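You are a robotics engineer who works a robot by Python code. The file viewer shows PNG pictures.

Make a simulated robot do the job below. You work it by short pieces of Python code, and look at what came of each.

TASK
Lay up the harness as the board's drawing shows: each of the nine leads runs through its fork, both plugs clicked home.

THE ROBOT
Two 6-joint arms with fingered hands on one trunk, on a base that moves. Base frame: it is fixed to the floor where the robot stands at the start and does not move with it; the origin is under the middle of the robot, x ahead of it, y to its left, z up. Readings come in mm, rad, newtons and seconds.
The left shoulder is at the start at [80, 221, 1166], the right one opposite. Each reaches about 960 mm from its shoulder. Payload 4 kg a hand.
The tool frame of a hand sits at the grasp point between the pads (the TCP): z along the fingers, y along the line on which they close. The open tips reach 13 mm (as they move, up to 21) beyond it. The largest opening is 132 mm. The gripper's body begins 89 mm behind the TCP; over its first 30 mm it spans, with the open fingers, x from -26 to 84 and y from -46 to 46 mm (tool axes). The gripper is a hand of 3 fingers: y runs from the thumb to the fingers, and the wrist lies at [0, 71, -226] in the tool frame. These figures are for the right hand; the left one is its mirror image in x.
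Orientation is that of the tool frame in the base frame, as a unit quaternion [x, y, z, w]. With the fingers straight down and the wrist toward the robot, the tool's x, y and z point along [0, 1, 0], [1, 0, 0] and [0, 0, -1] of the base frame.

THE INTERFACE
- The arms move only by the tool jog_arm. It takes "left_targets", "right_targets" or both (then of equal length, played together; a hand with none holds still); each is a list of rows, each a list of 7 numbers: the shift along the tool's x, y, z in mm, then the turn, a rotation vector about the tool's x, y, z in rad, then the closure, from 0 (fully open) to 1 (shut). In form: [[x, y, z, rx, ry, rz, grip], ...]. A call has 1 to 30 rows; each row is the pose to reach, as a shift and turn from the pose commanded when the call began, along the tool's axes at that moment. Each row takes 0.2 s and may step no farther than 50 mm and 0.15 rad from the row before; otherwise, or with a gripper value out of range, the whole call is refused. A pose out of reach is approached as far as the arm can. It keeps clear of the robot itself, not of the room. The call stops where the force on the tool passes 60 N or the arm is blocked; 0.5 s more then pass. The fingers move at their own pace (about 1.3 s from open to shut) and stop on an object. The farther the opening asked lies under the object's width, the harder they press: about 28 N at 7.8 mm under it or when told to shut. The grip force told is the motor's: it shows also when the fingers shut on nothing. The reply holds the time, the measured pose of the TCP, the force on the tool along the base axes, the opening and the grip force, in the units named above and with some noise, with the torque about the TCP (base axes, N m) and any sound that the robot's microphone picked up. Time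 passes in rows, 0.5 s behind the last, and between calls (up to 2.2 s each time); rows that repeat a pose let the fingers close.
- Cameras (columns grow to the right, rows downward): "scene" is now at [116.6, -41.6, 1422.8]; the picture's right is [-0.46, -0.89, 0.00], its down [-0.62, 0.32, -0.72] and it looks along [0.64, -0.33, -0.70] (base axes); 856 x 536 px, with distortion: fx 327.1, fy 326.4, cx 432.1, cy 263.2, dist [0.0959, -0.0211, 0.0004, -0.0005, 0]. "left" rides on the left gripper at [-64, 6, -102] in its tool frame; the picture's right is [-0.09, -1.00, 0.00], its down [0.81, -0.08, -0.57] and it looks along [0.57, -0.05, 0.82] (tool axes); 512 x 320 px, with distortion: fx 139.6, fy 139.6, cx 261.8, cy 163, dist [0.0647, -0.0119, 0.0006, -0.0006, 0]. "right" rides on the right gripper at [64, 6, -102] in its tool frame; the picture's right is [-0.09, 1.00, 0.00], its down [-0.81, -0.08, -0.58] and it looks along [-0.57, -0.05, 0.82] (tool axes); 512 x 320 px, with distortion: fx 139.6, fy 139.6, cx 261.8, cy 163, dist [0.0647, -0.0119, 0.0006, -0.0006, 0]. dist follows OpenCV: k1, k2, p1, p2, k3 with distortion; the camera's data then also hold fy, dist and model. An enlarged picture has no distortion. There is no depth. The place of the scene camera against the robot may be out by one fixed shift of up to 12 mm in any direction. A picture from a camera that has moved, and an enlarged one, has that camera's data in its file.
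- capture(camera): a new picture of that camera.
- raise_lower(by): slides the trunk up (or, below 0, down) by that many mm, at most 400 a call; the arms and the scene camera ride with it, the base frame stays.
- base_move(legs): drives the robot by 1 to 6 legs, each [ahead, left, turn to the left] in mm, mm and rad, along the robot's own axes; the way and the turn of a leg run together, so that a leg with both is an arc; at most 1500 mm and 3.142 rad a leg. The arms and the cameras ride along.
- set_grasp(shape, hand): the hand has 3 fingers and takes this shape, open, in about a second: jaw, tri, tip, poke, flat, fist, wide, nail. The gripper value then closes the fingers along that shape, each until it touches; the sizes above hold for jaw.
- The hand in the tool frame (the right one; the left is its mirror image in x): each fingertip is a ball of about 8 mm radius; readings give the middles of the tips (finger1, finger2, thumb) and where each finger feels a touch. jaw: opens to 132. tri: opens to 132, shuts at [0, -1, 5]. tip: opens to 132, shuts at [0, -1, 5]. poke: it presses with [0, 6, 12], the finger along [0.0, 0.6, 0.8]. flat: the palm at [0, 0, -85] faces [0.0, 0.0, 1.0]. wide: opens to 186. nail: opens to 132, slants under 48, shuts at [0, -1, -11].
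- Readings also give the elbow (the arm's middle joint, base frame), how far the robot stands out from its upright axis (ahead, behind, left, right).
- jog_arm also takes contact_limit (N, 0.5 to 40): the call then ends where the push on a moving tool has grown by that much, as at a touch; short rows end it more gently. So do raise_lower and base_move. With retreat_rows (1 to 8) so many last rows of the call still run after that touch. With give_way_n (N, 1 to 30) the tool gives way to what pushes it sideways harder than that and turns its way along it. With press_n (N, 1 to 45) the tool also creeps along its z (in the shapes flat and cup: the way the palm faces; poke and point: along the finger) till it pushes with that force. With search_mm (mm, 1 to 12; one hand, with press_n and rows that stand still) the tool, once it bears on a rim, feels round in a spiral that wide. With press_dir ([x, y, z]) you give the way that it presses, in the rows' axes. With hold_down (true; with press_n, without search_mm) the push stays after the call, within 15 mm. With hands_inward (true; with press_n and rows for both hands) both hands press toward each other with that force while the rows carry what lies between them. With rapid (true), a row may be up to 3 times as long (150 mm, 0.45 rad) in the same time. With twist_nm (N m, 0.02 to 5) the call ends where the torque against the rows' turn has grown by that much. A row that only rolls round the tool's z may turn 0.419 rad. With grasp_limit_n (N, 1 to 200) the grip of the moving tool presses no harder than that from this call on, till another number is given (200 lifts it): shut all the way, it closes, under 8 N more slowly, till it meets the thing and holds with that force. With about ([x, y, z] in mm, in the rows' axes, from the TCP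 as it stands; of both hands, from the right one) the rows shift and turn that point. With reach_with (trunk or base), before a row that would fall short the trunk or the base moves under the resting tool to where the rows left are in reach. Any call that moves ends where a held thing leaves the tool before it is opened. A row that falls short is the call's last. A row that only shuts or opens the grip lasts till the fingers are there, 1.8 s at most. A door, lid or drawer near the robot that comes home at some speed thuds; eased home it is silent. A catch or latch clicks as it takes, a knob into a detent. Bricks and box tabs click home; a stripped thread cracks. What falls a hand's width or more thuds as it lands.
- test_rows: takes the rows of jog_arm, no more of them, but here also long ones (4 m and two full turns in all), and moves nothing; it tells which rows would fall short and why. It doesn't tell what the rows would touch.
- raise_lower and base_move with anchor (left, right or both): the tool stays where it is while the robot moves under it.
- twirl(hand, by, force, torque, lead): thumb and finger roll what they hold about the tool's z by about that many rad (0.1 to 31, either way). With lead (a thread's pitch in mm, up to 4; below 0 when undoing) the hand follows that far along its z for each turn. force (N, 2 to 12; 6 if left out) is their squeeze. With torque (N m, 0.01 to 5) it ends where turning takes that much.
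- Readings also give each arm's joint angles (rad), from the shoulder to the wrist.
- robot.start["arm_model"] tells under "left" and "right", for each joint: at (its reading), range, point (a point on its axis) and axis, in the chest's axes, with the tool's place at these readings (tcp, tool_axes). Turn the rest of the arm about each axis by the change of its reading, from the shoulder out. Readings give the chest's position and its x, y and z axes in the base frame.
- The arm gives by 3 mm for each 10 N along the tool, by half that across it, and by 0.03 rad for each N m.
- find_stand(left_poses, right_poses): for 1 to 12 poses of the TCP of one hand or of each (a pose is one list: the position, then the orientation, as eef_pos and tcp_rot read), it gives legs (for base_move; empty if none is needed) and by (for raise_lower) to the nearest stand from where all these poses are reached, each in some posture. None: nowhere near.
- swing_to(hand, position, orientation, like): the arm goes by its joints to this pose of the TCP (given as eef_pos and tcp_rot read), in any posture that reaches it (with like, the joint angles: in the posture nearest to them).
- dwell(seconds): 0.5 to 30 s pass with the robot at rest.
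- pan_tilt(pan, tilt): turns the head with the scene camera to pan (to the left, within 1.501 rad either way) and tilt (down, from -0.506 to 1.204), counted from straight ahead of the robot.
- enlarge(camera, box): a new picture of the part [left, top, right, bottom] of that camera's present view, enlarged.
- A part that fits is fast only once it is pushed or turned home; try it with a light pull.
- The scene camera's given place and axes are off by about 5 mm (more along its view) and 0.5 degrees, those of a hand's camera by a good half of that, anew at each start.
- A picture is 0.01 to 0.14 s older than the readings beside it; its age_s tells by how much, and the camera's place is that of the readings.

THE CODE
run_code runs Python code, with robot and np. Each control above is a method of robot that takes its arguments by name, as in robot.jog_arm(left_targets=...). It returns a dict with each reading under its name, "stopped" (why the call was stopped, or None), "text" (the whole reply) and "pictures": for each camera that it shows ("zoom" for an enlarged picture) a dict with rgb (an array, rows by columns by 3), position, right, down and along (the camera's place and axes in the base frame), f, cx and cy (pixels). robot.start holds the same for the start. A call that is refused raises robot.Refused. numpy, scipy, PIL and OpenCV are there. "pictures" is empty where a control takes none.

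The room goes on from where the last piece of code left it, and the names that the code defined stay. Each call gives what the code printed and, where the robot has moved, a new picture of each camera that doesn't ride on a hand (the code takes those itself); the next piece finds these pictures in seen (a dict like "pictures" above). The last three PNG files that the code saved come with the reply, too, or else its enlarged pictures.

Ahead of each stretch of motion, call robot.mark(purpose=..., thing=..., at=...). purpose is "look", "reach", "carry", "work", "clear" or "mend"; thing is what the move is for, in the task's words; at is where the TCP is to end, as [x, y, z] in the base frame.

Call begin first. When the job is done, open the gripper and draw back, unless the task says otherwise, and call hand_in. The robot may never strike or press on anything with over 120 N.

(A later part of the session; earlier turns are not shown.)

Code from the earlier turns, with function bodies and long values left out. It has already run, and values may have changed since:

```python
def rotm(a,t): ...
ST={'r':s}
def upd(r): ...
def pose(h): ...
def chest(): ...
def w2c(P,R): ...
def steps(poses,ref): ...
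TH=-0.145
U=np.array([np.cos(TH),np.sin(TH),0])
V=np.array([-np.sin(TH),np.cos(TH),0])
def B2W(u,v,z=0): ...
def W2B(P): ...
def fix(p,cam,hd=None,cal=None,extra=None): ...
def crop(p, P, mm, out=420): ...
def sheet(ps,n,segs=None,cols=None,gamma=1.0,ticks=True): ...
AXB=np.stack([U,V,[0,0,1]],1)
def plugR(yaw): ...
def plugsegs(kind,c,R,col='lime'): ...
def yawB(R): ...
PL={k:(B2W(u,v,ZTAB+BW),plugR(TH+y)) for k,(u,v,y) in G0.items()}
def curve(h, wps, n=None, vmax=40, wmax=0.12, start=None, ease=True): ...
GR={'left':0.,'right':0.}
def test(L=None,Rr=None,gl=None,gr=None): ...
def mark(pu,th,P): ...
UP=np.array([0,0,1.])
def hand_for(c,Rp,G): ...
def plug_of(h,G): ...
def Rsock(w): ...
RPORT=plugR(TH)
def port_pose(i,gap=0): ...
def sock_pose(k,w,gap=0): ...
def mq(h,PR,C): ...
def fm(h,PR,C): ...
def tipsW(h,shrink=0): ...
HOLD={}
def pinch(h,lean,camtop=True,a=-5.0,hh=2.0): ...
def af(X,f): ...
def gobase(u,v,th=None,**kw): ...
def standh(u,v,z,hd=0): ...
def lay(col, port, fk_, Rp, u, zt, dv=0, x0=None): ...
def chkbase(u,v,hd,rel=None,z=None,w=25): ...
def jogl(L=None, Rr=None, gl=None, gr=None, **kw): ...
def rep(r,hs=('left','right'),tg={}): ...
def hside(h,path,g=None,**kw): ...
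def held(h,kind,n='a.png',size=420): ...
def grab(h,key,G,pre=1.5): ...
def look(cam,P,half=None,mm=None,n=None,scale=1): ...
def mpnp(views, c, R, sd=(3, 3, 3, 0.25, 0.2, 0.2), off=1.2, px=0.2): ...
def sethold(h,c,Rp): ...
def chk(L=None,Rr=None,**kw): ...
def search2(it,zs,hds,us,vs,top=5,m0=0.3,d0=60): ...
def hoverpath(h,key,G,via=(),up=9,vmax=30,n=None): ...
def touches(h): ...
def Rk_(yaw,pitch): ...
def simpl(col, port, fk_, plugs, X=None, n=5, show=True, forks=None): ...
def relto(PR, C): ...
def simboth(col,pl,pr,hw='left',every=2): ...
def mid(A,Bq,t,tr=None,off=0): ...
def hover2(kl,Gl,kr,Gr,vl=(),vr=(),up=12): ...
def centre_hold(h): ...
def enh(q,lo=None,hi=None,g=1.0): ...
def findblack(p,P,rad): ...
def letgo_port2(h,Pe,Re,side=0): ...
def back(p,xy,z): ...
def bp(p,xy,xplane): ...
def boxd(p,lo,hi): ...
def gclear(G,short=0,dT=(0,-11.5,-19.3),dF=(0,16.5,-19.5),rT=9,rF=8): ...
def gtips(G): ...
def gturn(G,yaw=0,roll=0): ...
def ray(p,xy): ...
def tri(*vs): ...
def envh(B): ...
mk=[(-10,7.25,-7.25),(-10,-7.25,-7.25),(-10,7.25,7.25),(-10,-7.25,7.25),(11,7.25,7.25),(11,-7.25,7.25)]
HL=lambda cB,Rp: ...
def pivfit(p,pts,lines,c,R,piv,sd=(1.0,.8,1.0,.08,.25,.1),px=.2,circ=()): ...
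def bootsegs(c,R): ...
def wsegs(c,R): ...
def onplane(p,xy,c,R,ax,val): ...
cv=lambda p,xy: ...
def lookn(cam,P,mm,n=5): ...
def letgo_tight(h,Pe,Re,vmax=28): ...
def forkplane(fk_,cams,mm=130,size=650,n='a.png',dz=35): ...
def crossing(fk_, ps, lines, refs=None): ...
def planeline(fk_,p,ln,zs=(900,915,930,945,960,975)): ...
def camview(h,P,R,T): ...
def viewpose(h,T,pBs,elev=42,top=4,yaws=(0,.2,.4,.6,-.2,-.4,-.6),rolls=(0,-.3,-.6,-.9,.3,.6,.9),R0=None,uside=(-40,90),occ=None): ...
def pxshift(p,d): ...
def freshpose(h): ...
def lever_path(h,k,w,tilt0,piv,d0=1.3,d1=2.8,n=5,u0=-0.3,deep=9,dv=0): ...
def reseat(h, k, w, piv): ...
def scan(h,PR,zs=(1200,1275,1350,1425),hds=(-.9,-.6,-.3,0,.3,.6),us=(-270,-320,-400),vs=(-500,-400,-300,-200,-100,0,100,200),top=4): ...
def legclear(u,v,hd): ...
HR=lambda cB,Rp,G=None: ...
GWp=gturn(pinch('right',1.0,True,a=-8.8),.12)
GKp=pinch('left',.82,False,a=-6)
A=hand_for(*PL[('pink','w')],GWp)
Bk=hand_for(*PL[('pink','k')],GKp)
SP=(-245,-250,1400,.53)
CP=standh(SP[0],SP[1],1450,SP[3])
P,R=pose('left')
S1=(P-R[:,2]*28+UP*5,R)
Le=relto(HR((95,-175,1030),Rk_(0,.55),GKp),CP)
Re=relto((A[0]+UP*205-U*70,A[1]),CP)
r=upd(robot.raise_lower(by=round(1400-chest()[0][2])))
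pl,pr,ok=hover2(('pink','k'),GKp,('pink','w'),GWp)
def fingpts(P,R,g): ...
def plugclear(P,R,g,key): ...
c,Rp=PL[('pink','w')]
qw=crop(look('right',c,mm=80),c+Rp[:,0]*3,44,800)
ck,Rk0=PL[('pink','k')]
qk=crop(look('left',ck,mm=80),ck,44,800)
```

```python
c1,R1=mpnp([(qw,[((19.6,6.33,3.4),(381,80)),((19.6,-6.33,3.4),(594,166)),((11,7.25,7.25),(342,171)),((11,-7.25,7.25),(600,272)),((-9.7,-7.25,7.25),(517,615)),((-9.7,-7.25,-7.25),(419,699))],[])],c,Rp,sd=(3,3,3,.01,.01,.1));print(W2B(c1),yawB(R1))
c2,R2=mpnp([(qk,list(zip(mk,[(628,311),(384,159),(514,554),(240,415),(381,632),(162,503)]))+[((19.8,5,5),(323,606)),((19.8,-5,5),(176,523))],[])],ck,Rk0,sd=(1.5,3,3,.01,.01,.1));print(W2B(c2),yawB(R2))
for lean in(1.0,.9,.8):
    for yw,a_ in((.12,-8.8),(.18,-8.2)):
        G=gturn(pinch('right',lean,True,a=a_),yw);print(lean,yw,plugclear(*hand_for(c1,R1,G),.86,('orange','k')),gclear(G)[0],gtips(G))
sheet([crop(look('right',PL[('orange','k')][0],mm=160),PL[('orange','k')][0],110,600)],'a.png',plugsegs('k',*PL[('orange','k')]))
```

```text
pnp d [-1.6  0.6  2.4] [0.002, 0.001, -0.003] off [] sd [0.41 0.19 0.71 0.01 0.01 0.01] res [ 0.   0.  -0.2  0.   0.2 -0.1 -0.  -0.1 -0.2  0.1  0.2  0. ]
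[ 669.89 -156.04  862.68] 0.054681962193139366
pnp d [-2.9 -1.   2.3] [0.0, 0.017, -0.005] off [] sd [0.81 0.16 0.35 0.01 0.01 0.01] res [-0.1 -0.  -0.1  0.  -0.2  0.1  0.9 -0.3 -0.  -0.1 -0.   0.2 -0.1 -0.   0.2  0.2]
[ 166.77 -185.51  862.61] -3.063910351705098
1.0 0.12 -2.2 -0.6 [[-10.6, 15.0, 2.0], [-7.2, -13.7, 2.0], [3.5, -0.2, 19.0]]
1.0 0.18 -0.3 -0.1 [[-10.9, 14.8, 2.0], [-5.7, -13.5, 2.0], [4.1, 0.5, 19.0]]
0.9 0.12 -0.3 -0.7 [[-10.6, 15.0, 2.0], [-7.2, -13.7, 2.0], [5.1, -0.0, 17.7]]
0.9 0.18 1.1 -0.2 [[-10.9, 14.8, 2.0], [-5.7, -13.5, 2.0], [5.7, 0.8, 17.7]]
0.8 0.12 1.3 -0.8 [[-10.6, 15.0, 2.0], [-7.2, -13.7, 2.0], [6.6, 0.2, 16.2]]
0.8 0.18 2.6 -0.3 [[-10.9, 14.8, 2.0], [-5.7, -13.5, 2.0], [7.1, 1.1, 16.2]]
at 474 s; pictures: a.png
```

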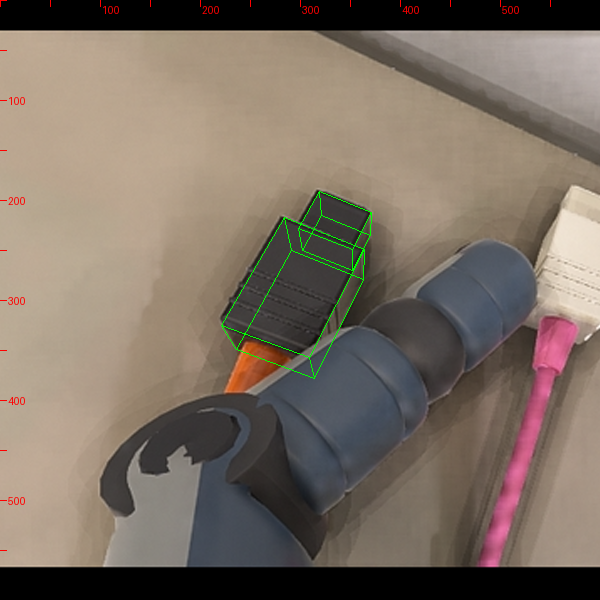

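```python
GWp=gturn(pinch('right',.87,True,a=-8.4),.15);print(gtips(GWp))
PL[('pink','w')]=(c1,plugR(TH+yawB(R1)));PL[('pink','k')]=(B2W(165.5,-185.8,862.2),plugR(TH+yawB(R2)))
PRw=hand_for(*PL[('pink','w')],GWp);print(steps([(pose('right')[0],PRw[1])],pose('right')),chk(None,[PRw]))
mark('reach','pink white plug',PRw[0]);grab('right',('pink','w'),GWp,pre=1.5);centre_hold('right')
mark('reach','pink black plug',hand_for(*PL[('pink','k')],GKp)[0]);grab('left',('pink','k'),GKp,pre=1.8);centre_hold('left')
pw=held('right','w','a.png',600);pk=held('left','k','b.png',600)
```

```text
[[-10.7, 14.9, 2.0], [-6.3, -13.6, 2.0], [5.9, 0.5, 17.3]]
right 1 rows; joint margin 0.41@0 jump 0.00 clear tips -17@0 fingers -0 body 30 cam 88 arm 148 q_end [ 0.23  0.69  0.    0.71  0.64 -0.91  0.73]
arm-arm 61@0
(np.float64(0.0), 0.1288932880575918) True
t 476.2 stopped stopped in row 10 (right hand): the force on the tool changed by as much as ['right_touch: [-, -, [-4.6, -19.0, 14.3]]']
  right [ 661.6 -151.5  873.6] F(uvz) [-0.  -0.4  0.4] w 18.9 g 0.0 miss [0.3 1.2 6.2] 0.006
touch at 2.5 over the planned grasp
t 478.7 stopped  ['right_touch: [-, [-8.9, 10.3, 5.1], [-0.2, -2.5, 2.9]]']
  right [ 662.3 -151.6  871.9] F(uvz) [0.3 1.  0. ] w 9.0 g 22.0 miss [ 0.6 -0.1  0.8] 0.0
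[[-0.8, 11.5, 17.1], [-4.7, -14.7, 4.5], [-8.5, 12.0, 4.8]]
right contacts [[-4.7, -8.4, 3.8], [-6.1, 7.0, 6.3]]
tips [[-0.8, 12.0, 17.1], [-4.7, -14.2, 4.5], [-8.5, 12.5, 4.8]]
t 481.3 stopped stopped in row 11 (left hand): the force on the tool changed by as much as  ['left_touch: [-, -, [-4.3, -19.4, 14.5]]']
  left [ 171.9 -190.3  873.9] F(uvz) [0.  0.  0.6] w 18.0 g 0.0 miss [ 1.1 -1.1  7. ] 0.003
touch at 3.3 over the planned grasp
t 482.6 stopped  ['left_touch: [[-8.9, 9.4, 4.8], [6.7, -0.2, 8.4], [-3.1, -2.6, 1.4]]']
  left [ 171.4 -189.   871.3] F(uvz) [ 0.8 -1.   2.6] w 11.5 g 21.9 miss [-0.5  1.2  0.2] 0.0
[[-6.5, -16.1, 3.3], [3.5, 6.4, 16.4], [-7.3, 11.2, 5.1]]
left contacts [[-5.7, -8.9, 3.5], [4.8, 6.0, 7.6], [-7.2, 4.6, 5.3]]
tips [[-6.5, -14.6, 3.3], [3.5, 7.9, 16.4], [-7.3, 12.7, 5.1]]
at 483 s; pictures: scene, a.png, b.png
```

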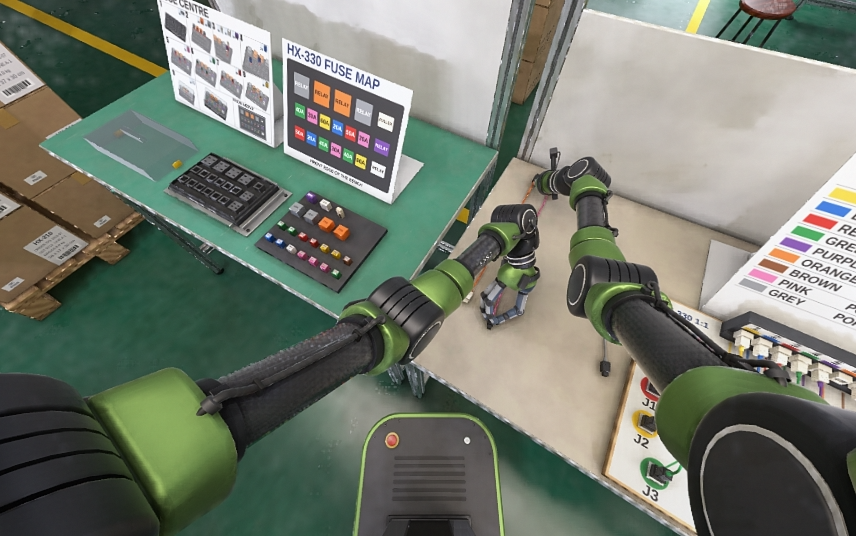

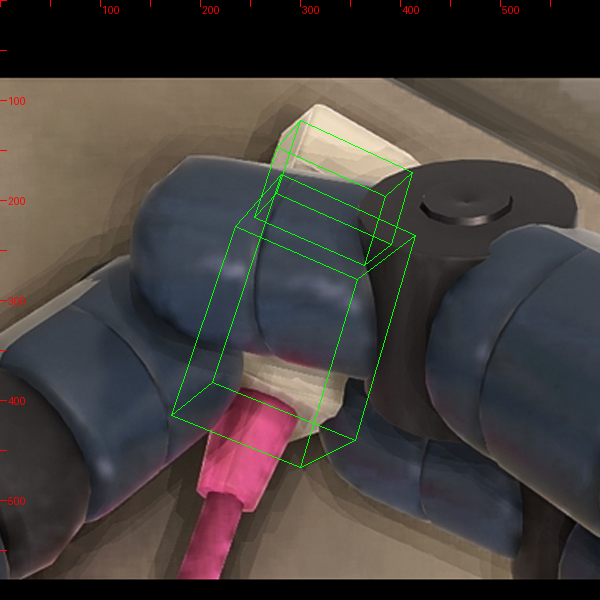

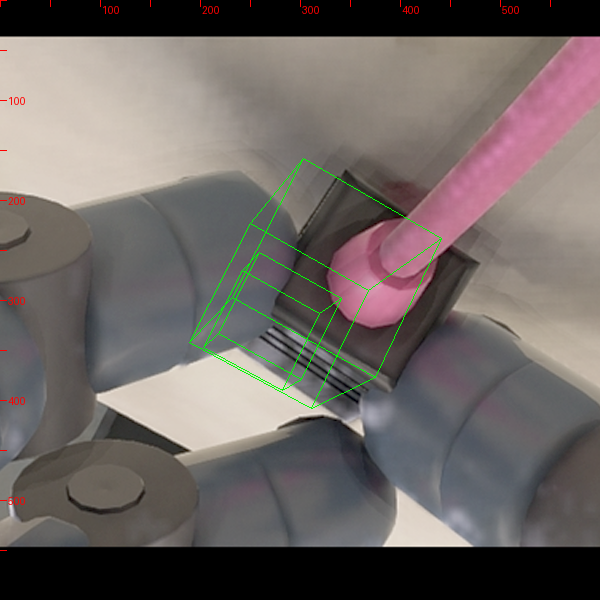

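```python
mark('carry','pink lead',B2W(335,-874,1090));r=upd(robot.raise_lower(by=round(1500-chest()[0][2])));rep(r)
RkP=Rk_(-.3,.7)
for u in(0,15,30):
    for zt in(950,915,895):
        a=lay('pink',8,'B',RkP,u,zt);Xq=a[3];j=np.argmin(np.abs(Xq[:,0]-125));print('  ',u,zt,W2B(a[0]).round(),a[1:3],'near blue apex',Xq[j].round())
a=lay('pink',8,'B',RkP,10,912);X0=a[3];c0=W2B(a[0])
seq=[(c0,RkP),((-8,-630,1035),RkP),((-20,-700,1035),Rk_(-.15,.75)),((-20,-780,1030),Rk_(0,.85)),((0,-845,1000),Rk_(0,1.1)),((52,-858,925),Rsock(-U))]
X=X0
for p0_,p1_ in zip(seq,seq[1:]):
    X=simpl('pink',8,'B',[p0_,p1_],X,n=16,show=False);j=np.argmin(np.abs(X[:,0]-85));print(np.round(p1_[0]),af(X,'B'),'at u=85',X[j].round())
print(X[::2].round().astype(int).tolist())
```

```text
t 484.3 stopped  ['left_touch: [[-8.8, 11.3, 4.1], -, [-1.9, -2.8, 2.6]]', 'right_touch: [-, [-8.8, 9.4, 4.3], [-1.4, -4.7, 4.3]]']
  left [ 170.4 -190.4  970.3] F(uvz) [-0.4  0.2 -0.2] w 8.2 g 21.9
  right [ 660.6 -152.2  970.7] F(uvz) [0.1 1.  0.3] w 7.3 g 21.7
   0 950 [  -0. -587. 1059.] ((-0.0, 950.0, 43.0), 1049) near blue apex [ 127. -684. 1015.]
   0 915 [   0. -572.  991.] ((0.0, 915.2, 46.0), 524) near blue apex [ 127. -673.  962.]
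   0 895 [  -0. -564.  945.] ((0.1, 895.2, 47.0), 404) near blue apex [ 127. -668.  927.]
   15 950 [  15. -592. 1072.] ((-0.1, 950.0, 45.0), 653) near blue apex [ 121. -671. 1037.]
   15 915 [  15. -575. 1011.] ((-0.1, 915.0, 48.0), 332) near blue apex [ 121. -656.  987.]
   15 895 [  15. -567.  971.] ((-0.0, 895.0, 50.0), 247) near blue apex [ 122. -650.  953.]
   30 950 [  30. -596. 1085.] ((0.2, 950.0, 48.0), 428) near blue apex [ 126. -665. 1055.]
   30 915 [  30. -580. 1031.] ((0.0, 915.3, 50.0), 219) near blue apex [ 126. -650. 1008.]
   30 895 [  30. -572.  995.] ((0.0, 895.0, 52.0), 155) near blue apex [ 127. -644.  976.]
[  -8 -630 1035] (-2.5, 914.0, 44.0) at u=85 [  83. -671. 1028.]
[ -20 -700 1035] (-8.5, 892.8, 39.0) at u=85 [  84. -719. 1017.]
[ -20 -780 1030] (-8.9, 884.3, 33.0) at u=85 [  83. -767. 1017.]
[   0 -845 1000] (-9.2, 875.5, 31.0) at u=85 [  82. -810. 1016.]
[  52 -858  925] (-8.1, 873.0, 42.0) at u=85 [  86. -782.  974.]
[[354, -874, 903], [329, -869, 899], [307, -859, 892], [287, -844, 885], [268, -828, 878], [250, -809, 874], [232, -791, 873], [212, -774, 875], [191, -760, 881], [170, -750, 891], [150, -745, 906], [131, -746, 924], [114, -752, 943], [99, -764, 960], [86, -782, 974], [74, -803, 982], [64, -826, 981], [56, -847, 968], [52, -858, 946]]
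at 484 s; pictures: scene
```

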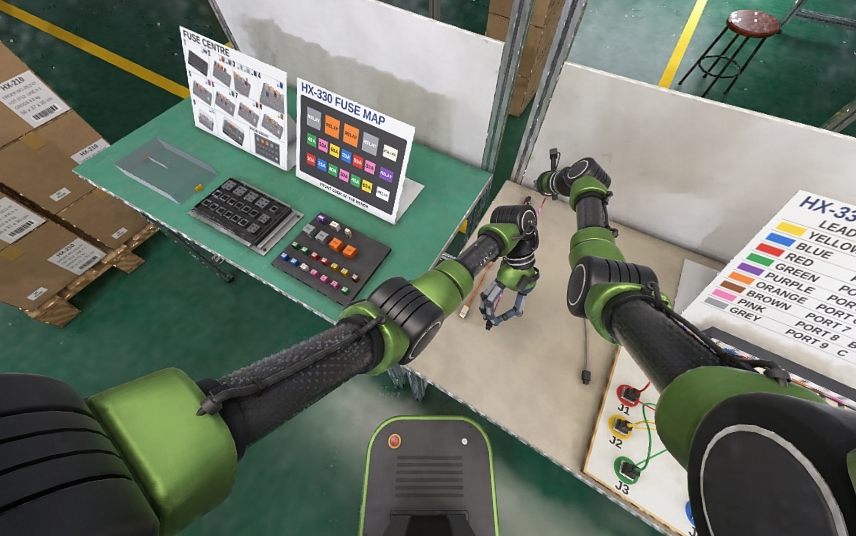

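```python
Aw=hand_for(*port_pose(8,0),HOLD['right']);Aw2=hand_for(*port_pose(8,25),HOLD['right'])
it=[('left',HL((0,-588,1062),RkP)),('right',Aw),('right',Aw2)]+[('left',HL(*s)) for s in seq[1:]]+[('left',hand_for(*sock_pose('J6',-U,0),HOLD['left'])),('left',hand_for(B2W(52,-858,900),Rsock(-U)@rotm([0,1,0],.2),HOLD['left']))]
o=search2(it,(1500,),(.6,.7,.8,.9,1.0),(-520,-550,-580,-610),(-860,-900,-940,-980,-1020),top=6)
```

```text
(np.float64(0.71), -520, -1020, 1500, 0.8, [0.22, 0.46, 0.63, 0.21, 0.24, 0.3, 0.29, 0.49, 0.45, 0.36], 293)
(np.float64(0.69), -520, -940, 1500, 0.9, [0.26, 0.68, 0.73, 0.27, 0.31, 0.27, 0.24, 0.36, 0.31, 0.21], 254)
(np.float64(0.64), -550, -940, 1500, 0.7, [0.19, 0.21, 0.47, 0.23, 0.31, 0.25, 0.21, 0.33, 0.28, 0.2], 273)
(np.float64(0.6), -520, -980, 1500, 0.8, [0.18, 0.55, 0.7, 0.2, 0.26, 0.28, 0.26, 0.42, 0.37, 0.29], 286)
(np.float64(0.55), -520, -940, 1500, 0.8, [0.16, 0.61, 0.75, 0.2, 0.28, 0.26, 0.21, 0.35, 0.3, 0.21], 271)
(np.float64(0.47), -520, -900, 1500, 0.8, [0.17, 0.65, 0.75, 0.22, 0.31, 0.23, 0.17, 0.28, 0.23, 0.14], 255)
at 484 s; pictures: none, as the robot has not moved
```

```python
SB=(-530,-980,1500,.87);CB=standh(*SB);print([fm(h,PR,CB)[:5] for h,PR in it])
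Wc=hand_for(B2W(330,-874,1090),RPORT,HOLD['right']);Kc=HL((-25,-590,1085),RkP)
pl=curve('left',[relto(Kc,CB)],vmax=26);pr=curve('right',[relto(Wc,CB)],vmax=26);n=max(len(pl),len(pr))
pl=curve('left',[relto(Kc,CB)],n=n);pr=curve('right',[relto(Wc,CB)],n=n);print(n,W2B(pl[-1][0]).round(),W2B(pr[-1][0]).round())
ok=chk(pl,pr) and test(pl,pr,1,1);X=simboth('pink',pl,pr,'right',every=2)
rel={'left':w2c(*pl[-1]),'right':w2c(*pr[-1])};ok=ok and chkbase(SB[0],SB[1],SB[3],rel);print(ok)
if ok and X[:,2].min()>1000:
    jogl(pl,pr,1,1);gobase(SB[0],SB[1],TH+SB[3])
```

```text
['-0.02', '0.55 ', '0.70 ', '0.28 ', '0.32 ', '0.28 ', '0.27 ', '0.41 ', '0.37 ', '0.24 ']
13 [ 364.  -58. 1097.] [ 602. -434. 1100.]
left 13 rows; joint margin 0.13@11 jump 0.09 clear tips 89@0 fingers 109 body 143 cam 124 arm 264 q_end [-0.53  0.94  0.    0.79 -2.57  1.88 -1.62]
right 13 rows; joint margin 0.51@0 jump 0.11 clear tips 89@0 fingers 106 body 136 cam 194 arm 237 q_end [ 0.62  0.37  0.    1.62  0.49 -1.41  1.07]
arm-arm 68@0
left plug clearance min 92@0 end 203
right plug clearance min 92@0 end 215
test: every row is in reach
lead (row,tension,low z) [(0, 189, 903), (2, 35, 888), (4, -29, 892), (6, -54, 913), (8, -50, 946), (10, -22, 985), (12, 35, 1024)]
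base way {'left': (212, 19, 0.13, [-28.0, -595.0, 1096.0]), 'right': (120, 7, 0.6, [323.0, -869.0, 1100.0])}
True
t 488.2 stopped  ['left_touch: [[-9.3, 9.6, 5.3], -, [-1.7, -4.1, 3.3]]', 'right_touch: [-, [-7.6, 8.7, 6.1], [-0.9, -5.9, 6.1]]']
  left [ 362.8  -59.  1095.9] F(uvz) [-0.4 -0.6 -0.6] w 7.2 g 21.7 miss [-0.8 -0.9 -1.4] 0.004
  right [ 603.  -434.7 1102.1] F(uvz) [-0.3  0.4  0.2] w 6.2 g 10.1 miss [ 1.  -0.7  1.9] 0.003
t 491.8 stopped stopped in leg 1: the held thing left the tool; the commanded pose is now t ['left_touch: [[-8.5, 9.0, 3.9], -, [-2.7, -4.6, 3.2]]', 'heard: thud']
  left [ 148.7 -308.3 1096.4] F(uvz) [-0.1 -0.3  0.3] w 7.0 g 21.9
  right [ 446.8 -637.9 1103.3] F(uvz) [-0.2  0.1  0.4] w 0.2 g 14.7
base [-412.85 -606.84] 0.7000000000000001
at 492 s; pictures: scene
```

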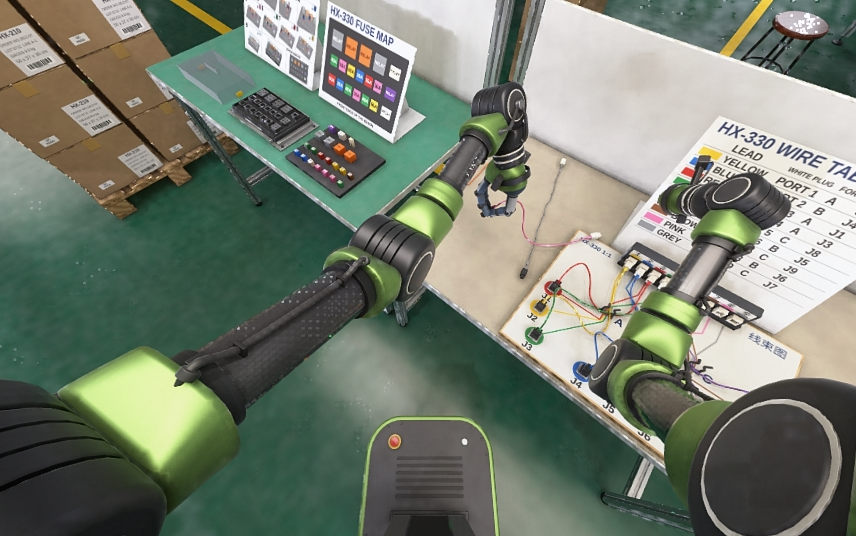

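```python
HOLD.pop('right',None)
p=seen['scene'] if 'scene' in seen else None
ps=fix(robot.capture(camera='scene')['pictures']['scene'],'scene')
def hitz(p,xy,z):
    o,d=ray(p,xy);return o+d*(z-o[2])/d[2]
Pw=hitz(ps,(596,236),878);print(W2B(Pw).round())
a=crop(look('scene',Pw,mm=200),Pw,120,700);b=crop(look('right',Pw,mm=260),Pw,120,700);sheet([a,b],'a.png')
sheet([look('scene',B2W(330,-450,900),mm=600)],'b.png')
```

```text
[ 438. -557.  881.]
at 493 s; pictures: a.png, b.png
```

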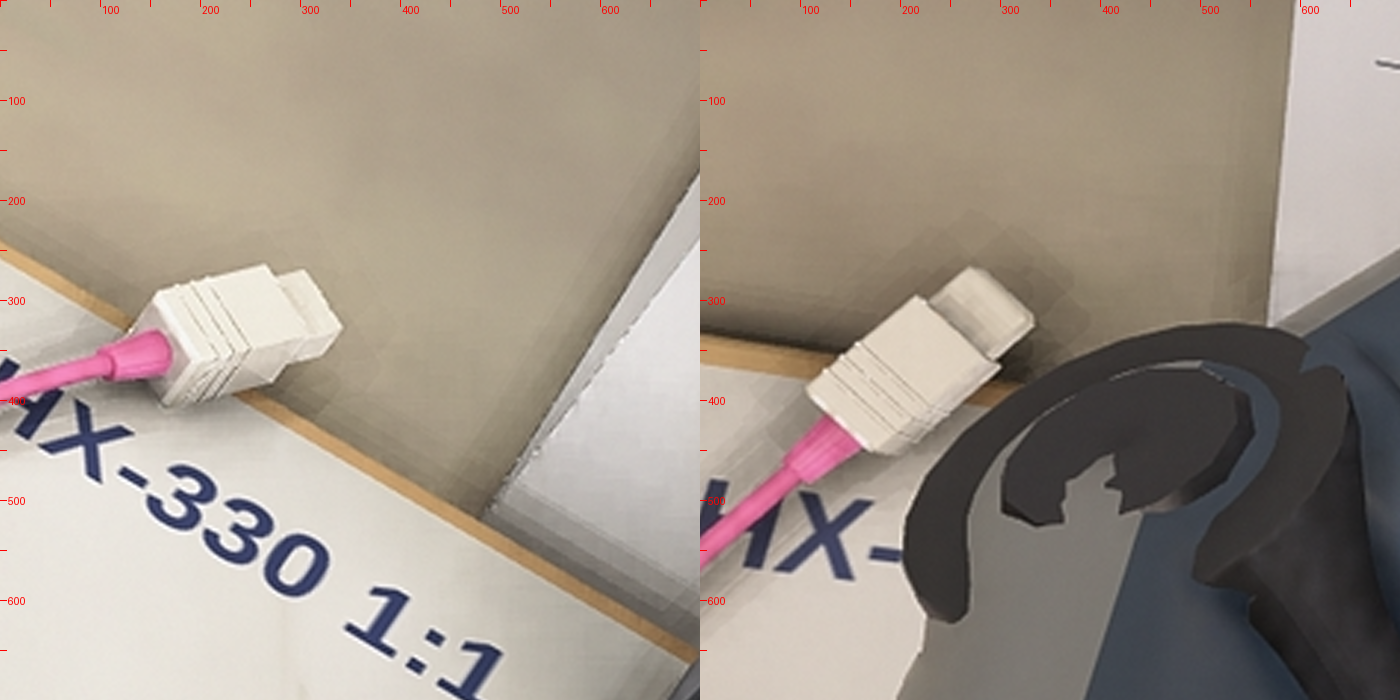

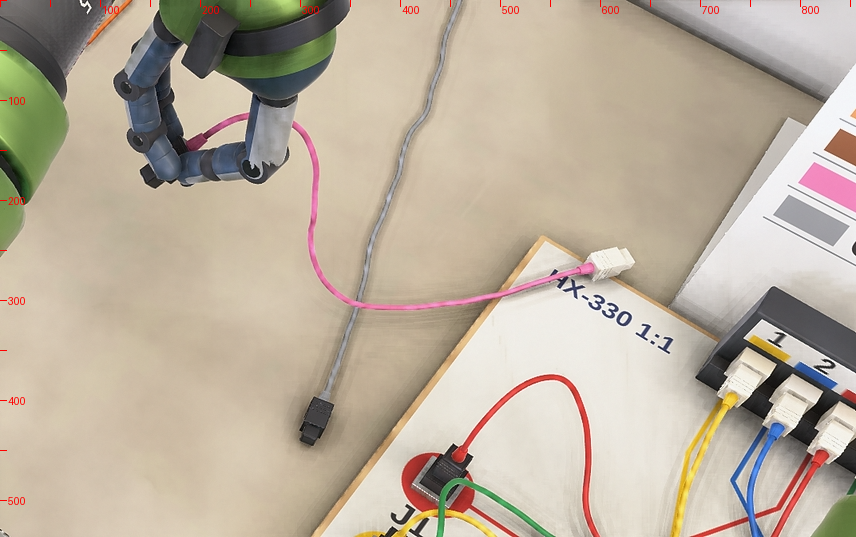

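```python
c0=B2W(432,-555,879);R0=plugR(TH-0.7)
c1,R1=mpnp([(b,[((11,7.25,7.25),(222,295)),((11,-7.25,7.25),(295,357)),((-9.7,7.25,7.25),(108,386)),((-9.7,-7.25,7.25),(175,451)),((19.6,6.3,3.4),(270,266)),((19.6,-6.3,3.4),(335,319))],[]),
 (a,[((11,7.25,7.25),(266,264)),((-9.7,7.25,7.25),(155,293)),((-9.7,-7.25,7.25),(197,360)),((11,-7.25,-7.25),(273,380)),((-9.7,-7.25,-7.25),(165,407)),((19.6,6.3,3.4),(305,270)),((19.6,-6.3,3.4),(343,327)),((19.6,-6.3,-3.4),(326,353))],[])],c0,R0,sd=(10,10,5,.2,.2,.3),off=1.5)
print(W2B(c1).round(1),'yaw %.3f'%yawB(R1),(AXB.T@R1).round(2));sheet([a,b],'a.png',wsegs(c1,R1))
for lean in(1.0,.85):
    G=gturn(pinch('right',lean,True,a=-5.8),.15);PR=hand_for(c1,plugR(TH+yawB(R1)),G);print(lean,gtips(G),fm('right',PR,chest()));
    if mq('right',PR,chest()) is not None: chk(None,[PR])
```

```text
pnp d [-12.6  11.6   5.9] [-0.01, -0.024, 0.095] off [-4.1  4.6] sd [0.23 0.46 1.85 0.01 0.01 0.  ] res [-0.2  0.  -1.5  0.1  0.3  0.1  0.4 -0.1  0.9 -0.  -0.7  0.  -0.   0.1  0.1 -0.2  0.1 -0.1  0.1 -0.  -0.2  0.1  0.   0.1 -0.1  0.3 -0.  -0.3]
[ 429.9 -538.   884.9] yaw -0.605 [[ 0.82  0.57 -0.01]
 [-0.57  0.82  0.02]
 [ 0.02 -0.01  1.  ]]
1.0 [[-8.1, 14.9, 2.0], [-3.7, -13.6, 2.0], [6.5, 0.1, 19.0]] 0.31 [0.2, 0.4, 0.9, -0.2, -0.5, 2.0]
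right 1 rows; joint margin 0.31@0 jump 0.00 clear tips 5@0 fingers 18 body 41 cam 101 arm 89 q_end [ 0.24  0.42  0.    0.87 -0.25 -0.46  1.95]
arm-arm 128@0
0.85 [[-8.1, 14.9, 2.0], [-3.7, -13.6, 2.0], [8.8, 0.5, 17.0]] 0.46 [0.3, 0.4, 0.9, 0.0, -0.6, 1.8]
right 1 rows; joint margin 0.46@0 jump 0.00 clear tips 5@0 fingers 23 body 54 cam 111 arm 110 q_end [ 0.28  0.44  0.    0.91  0.   -0.61  1.79]
arm-arm 137@0
at 493 s; pictures: a.png
```

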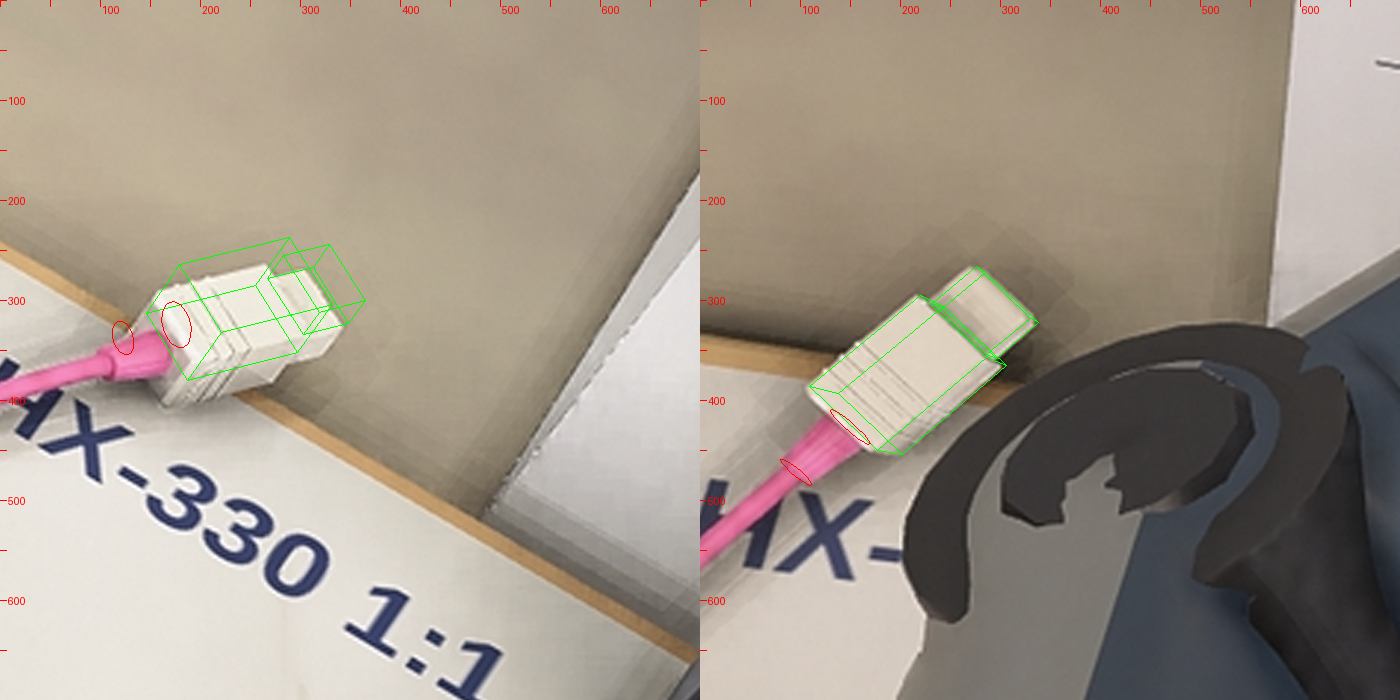

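```python
d=c1-b['position'];c1=c1+d*((878.6-c1[2])/d[2]);print(W2B(c1));PL[('pink','w')]=(c1,plugR(TH+yawB(R1)))
GWp=gturn(pinch('right',.97,True,a=-5.8),.15);Pg,Rg_=hand_for(*PL[('pink','w')],GWp)
path=hoverpath('right',('pink','w'),GWp,via=[mid(pose('right'),(Pg,Rg_),.5,.55,-U*22+V*15+UP*15)],up=12,vmax=28);GR['right']=.835
if chk(None,path) and test(None,path,None,.835):
    mark('mend','pink white plug',Pg);hside('right',path,[.9,.86]+[.835]*(len(path)-2))
    c,Rp=PL[('pink','w')];qw=crop(look('right',c,mm=80),c+Rp[:,0]*3,44,800);sheet([enh(qw,g=1.4)],'a.png');sheet([crop(look('right',c,mm=130),c,100,600)],'b.png',wsegs(c,Rp))
```

```text
[ 430.04 -537.24  881.73]
right 9 rows; joint margin 0.38@8 jump 0.18 clear tips 14@8 fingers 28 body 53 cam 112 arm 100 q_end [ 0.25  0.41  0.    0.93 -0.18 -0.53  1.9 ]
arm-arm 116@6
test: every row is in reach
t 495.7 stopped  []
  right [ 424.3 -536.2  903.1] F(uvz) [-0.4  0.5  0.3] w 21.0 g 0.1 miss [-2.5 -5.7  0.9] 0.01
at 496 s; pictures: scene, a.png, b.png
```

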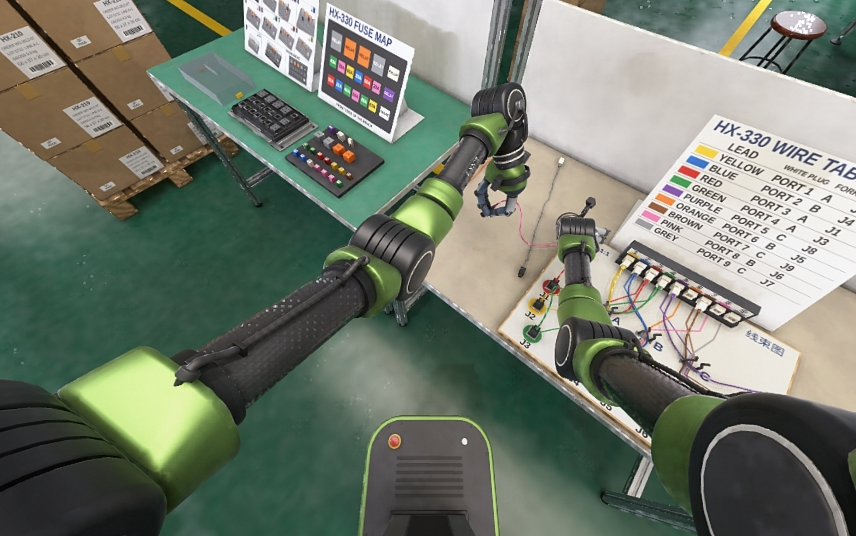

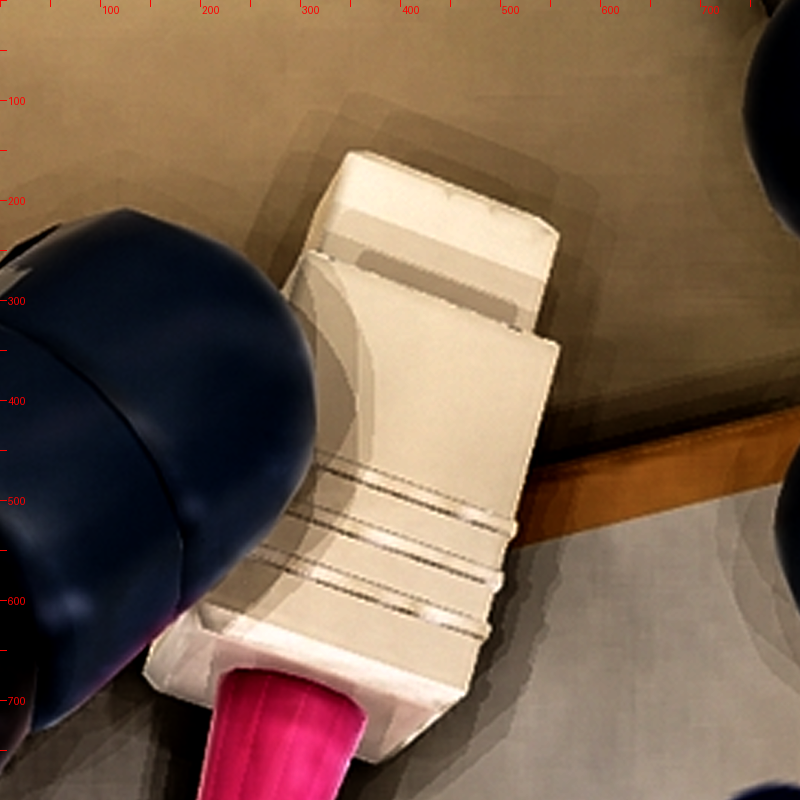

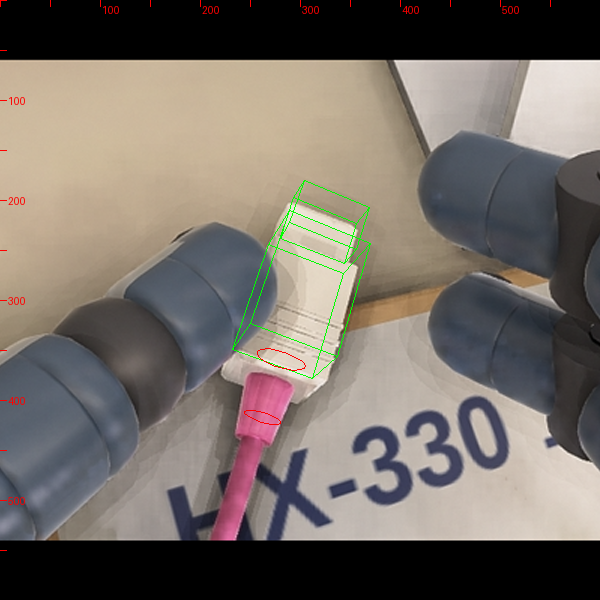

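```python
c1,R1=mpnp([(qw,[((19.6,6.33,3.4),(349,152)),((19.6,-6.33,3.4),(560,235)),((11,7.25,7.25),(304,251)),((11,-7.25,7.25),(560,345)),((-9.7,-7.25,7.25),(467,690)),((-9.7,-7.25,-7.25),(381,760)),((-9.7,7.25,-7.25),(146,655)),((-11,-3.45,2.4),(367,712))],[])],c,Rp,sd=(6,6,3,.05,.05,.1))
print(W2B(c1),yawB(R1),(AXB.T@R1).round(2));sheet([qw],'a.png',wsegs(c1,R1))
PR=hand_for(c1,plugR(TH+yawB(R1)),GWp);print([W2B(x).round(1) for x,_ in fingpts(*PR,.86)[::16]],'board edge',W2B(hitz(qw,(540,470),B2W(0,0,871.3)[2])).round(1),W2B(hitz(qw,(790,412),B2W(0,0,871.3)[2])).round(1))
```

```text
pnp d [-3.6  0.4 -2.6] [0.016, 0.019, 0.014] off [] sd [0.37 0.15 0.82 0.02 0.02 0.01] res [ 0.1  0.  -0.2 -0.   0.4 -0.2 -0.1 -0.  -0.1  0.   0.3 -0.3 -0.1  0.8 -0.2  0. ]
[ 427.3  -534.84  879.08] -0.5908817059298666 [[ 0.83  0.56  0.01]
 [-0.56  0.83 -0.02]
 [-0.02  0.02  1.  ]]
[array([ 431.1, -513.7,  878.2]), array([ 431.6, -544. ,  900.2]), array([ 415.6, -547.5,  882.7])] board edge [ 429.4 -550.1  871.3] [ 429.3 -567.6  871.3]
at 496 s; pictures: a.png
```

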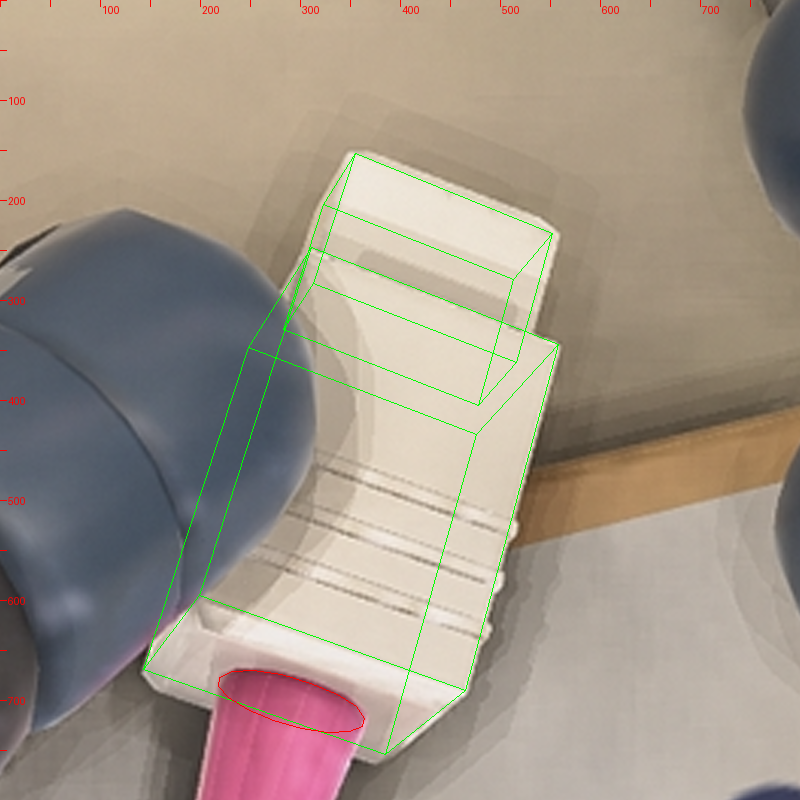

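```python
PL[('pink','w')]=(c1,plugR(TH+yawB(R1)));grab('right',('pink','w'),GWp,pre=1.5);centre_hold('right')
c,Rp=plug_of('right',HOLD['right']);q=crop(lookn('right',c,100,2),c,56,1000);sheet([enh(q,g=.9)],'a.png');sheet([enh(q,g=.9)],'b.png',wsegs(c,Rp));print(ST['r']['right_fingertips'])
```

```text
t 499.8 stopped stopped in row 17 (right hand): the force on the tool changed by as much as ['right_touch: [-, -, [-7.2, -21.0, 8.0]]']
  right [ 425.1 -528.7  890.5] F(uvz) [1.1 1.3 1.3] w 17.6 g 0.0 miss [ 1.  -0.5  6.9] 0.008
touch at 2.9 over the planned grasp
t 501.3 stopped  ['right_touch: [[6.6, 3.8, 10.8], [-8.8, 10.4, 5.3], [-3.0, -3.8, 3.1]]']
  right [ 425.8 -528.3  886.4] F(uvz) [ 0.3 -0.5  1.2] w 11.4 g 14.8 miss [ 0.7  0.4 -1.6] 0.0
[[3.5, 5.9, 16.7], [-2.2, -13.5, 1.4], [-6.2, 13.8, 2.4]]
right contacts [[8.3, 4.9, 7.5], [-1.6, -8.6, 2.0], [-4.9, 6.5, 1.9]]
tips [[3.5, 6.6, 16.7], [-2.2, -12.7, 1.4], [-6.2, 14.6, 2.4]]
[[11.4, 5.0, 1.6], [-11.9, 14.2, 5.0], [0.3, -10.4, 2.0]]
at 501 s; pictures: scene, a.png, b.png
```

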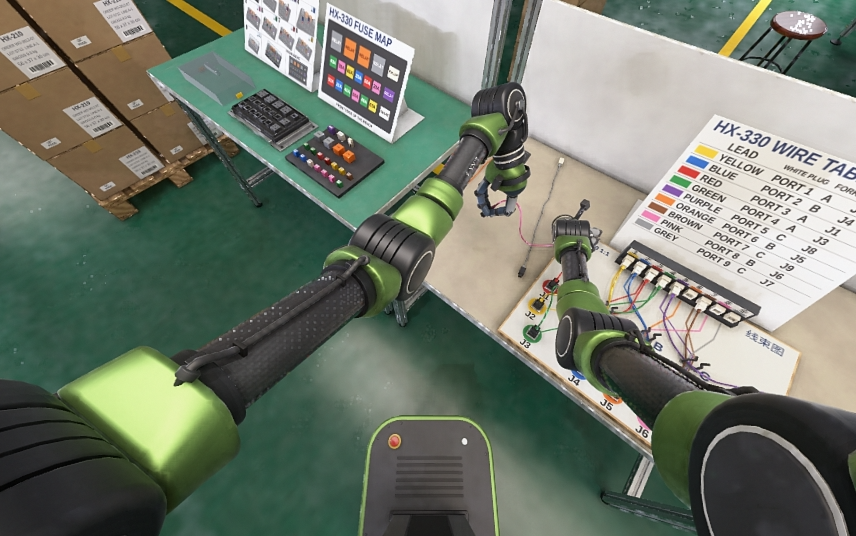

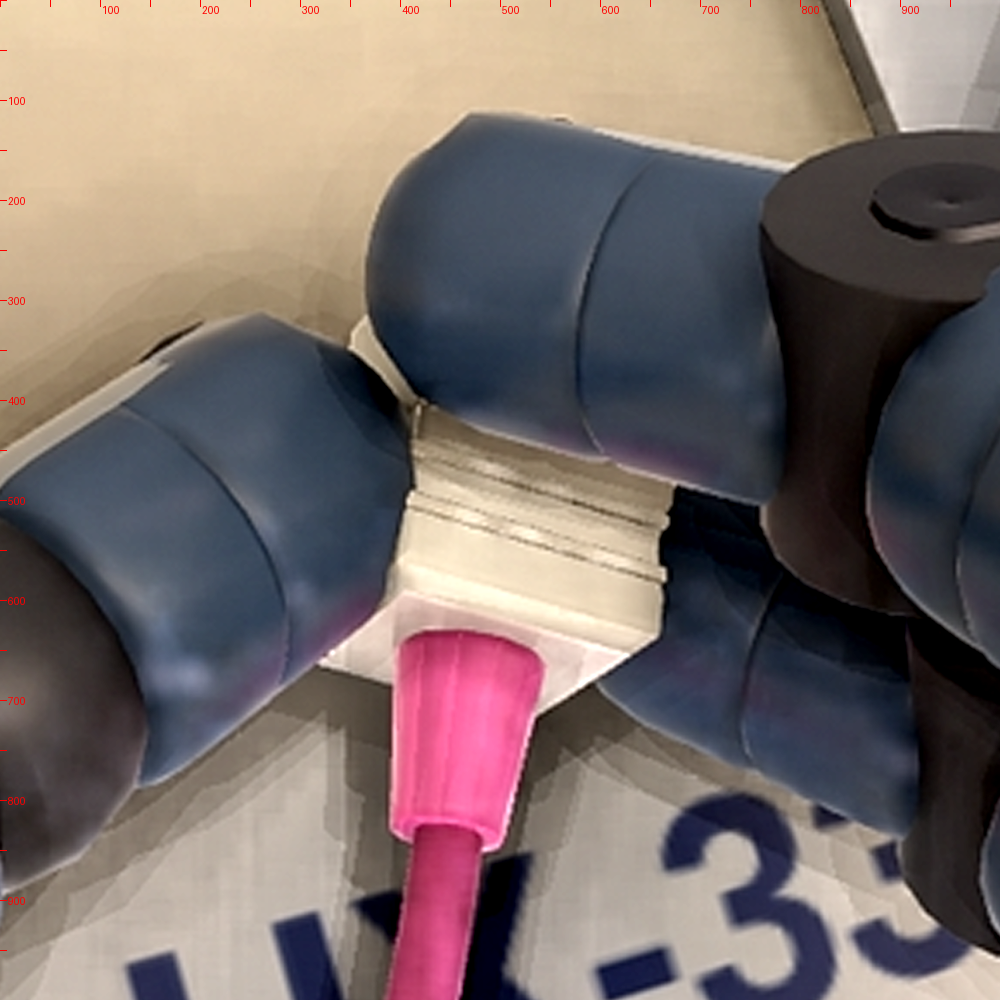

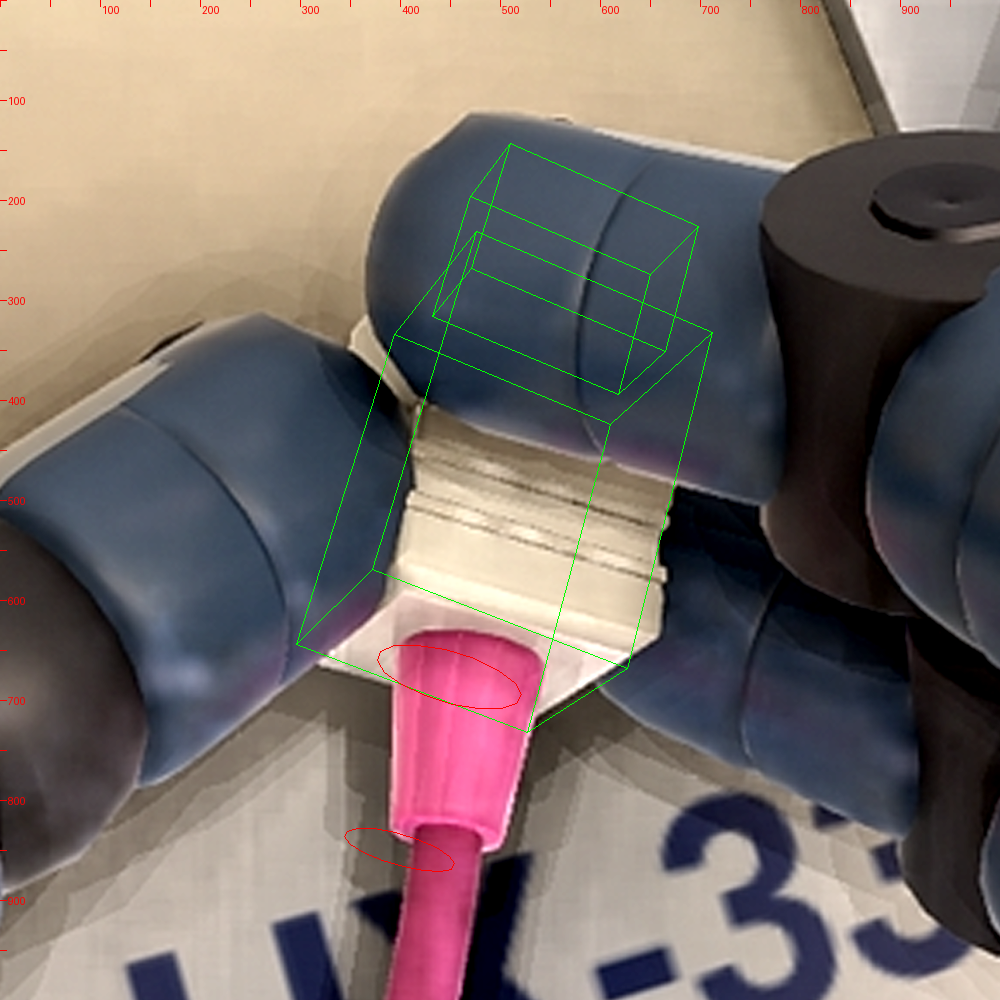

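```python
cf,Rf=mpnp([(q,[((-9.7,7.25,7.25),(394,565)),((-9.7,-7.25,7.25),(661,637)),((-9.7,7.25,-7.25),(318,655)),((-20.5,-.1,0),(447,836)),((-11,-3.45,2.4),(543,662))],[((11,-7.25,7.25),(-9.7,-7.25,7.25),[(673,487)]),((11,7.25,-7.25),(11,7.25,7.25),[(358,325)]),((-11,6.15,7.14),(-11,-6.25,7.58),[(404,593),(632,652)])])],c,Rp,sd=(3,3,1,.15,.15,.3))
sheet([enh(q,g=.9)],'a.png',wsegs(cf,Rf));print(W2B(cf),yawB(Rf),(AXB.T@Rf).round(2));sethold('right',cf,Rf);touches('right')
```

```text
pnp d [0.5 0.7 1.1] [0.017, 0.034, 0.128] off [] sd [0.35 0.23 0.8  0.02 0.02 0.01] res [ 0.   0.1 -0.3 -0.1 -0.5 -0.3  0.3 -0.1  0.3  0.3 -0.1 -0.2 -0.1  0.1]
[ 427.72 -535.19  880.15] -0.4628946667635674 [[ 0.89  0.45  0.02]
 [-0.45  0.89 -0.03]
 [-0.03  0.02  1.  ]]
tips [[3.1, 5.8, 15.6], [-4.4, -13.0, 0.4], [-5.0, 14.7, 0.9]]
right contacts on plug [[8.2, 4.0, 6.6], [-3.2, -8.2, 1.0], [-4.6, 7.2, 0.6]]
at 501 s; pictures: a.png
```

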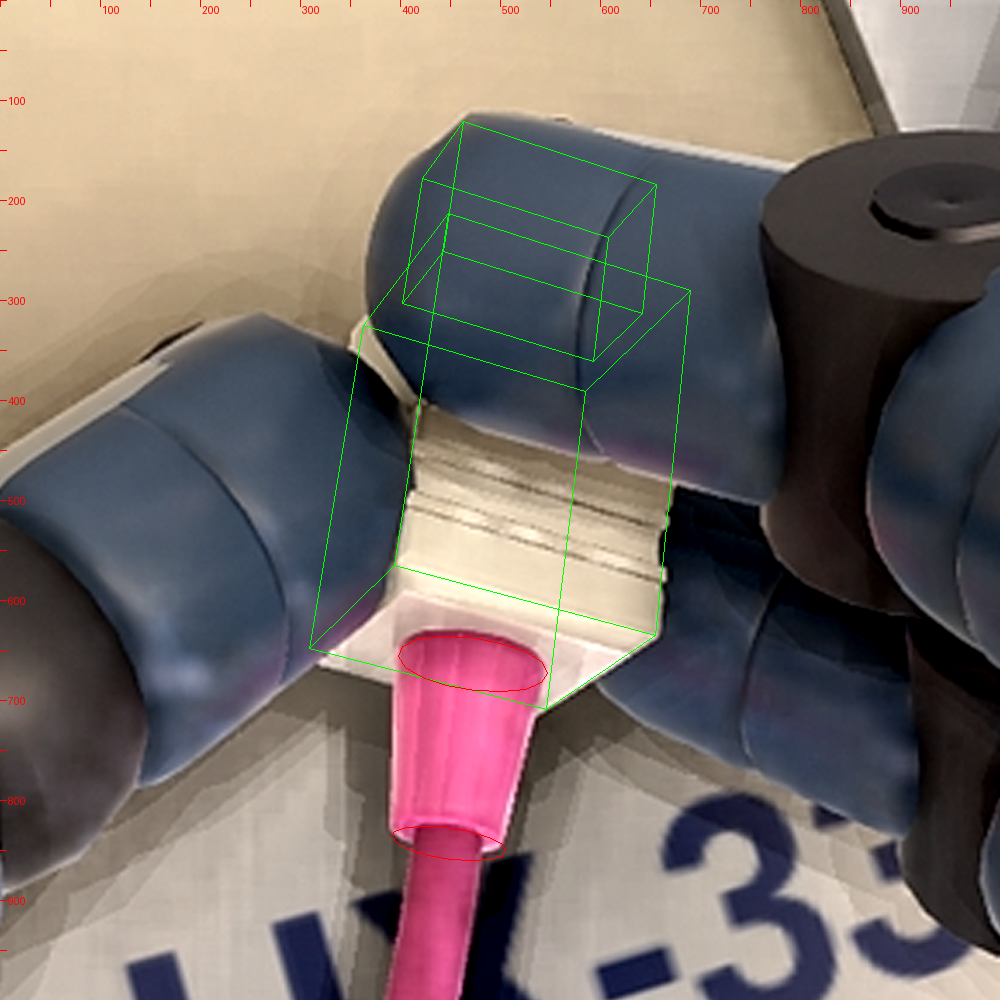

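```python
P,R=pose('right');dP=-Rf[:,0]*2.3+UP*2.0+Rf[:,1]*.3
r=hside('right',[(P,R),(P+dP*.5,R),(P+dP,R)],[.875,.865,.865]);HOLD.pop('right',None)
qw=crop(look('right',cf,mm=90),cf+Rf[:,0]*2,48,800);sheet([enh(qw,g=1.2)],'a.png');sheet([enh(qw,g=1.2)],'b.png',wsegs(cf,Rf));print([(Rf.T@(t-cf)).round(1).tolist() for t,_r in tipsW('right')])
```

```text
t 502.7 stopped  ['right_touch: [-, -, [-4.5, -21.1, 8.4]]']
  right [ 424.1 -528.3  887.5] F(uvz) [-0.1 -0.4  0.2] w 16.8 g 0.0 miss [ 0.2 -1.2 -1. ] 0.003
[[4.3, -1.0, 19.4], [-5.6, -16.5, 3.1], [-6.6, 17.5, -0.6]]
at 503 s; pictures: scene, a.png, b.png
```

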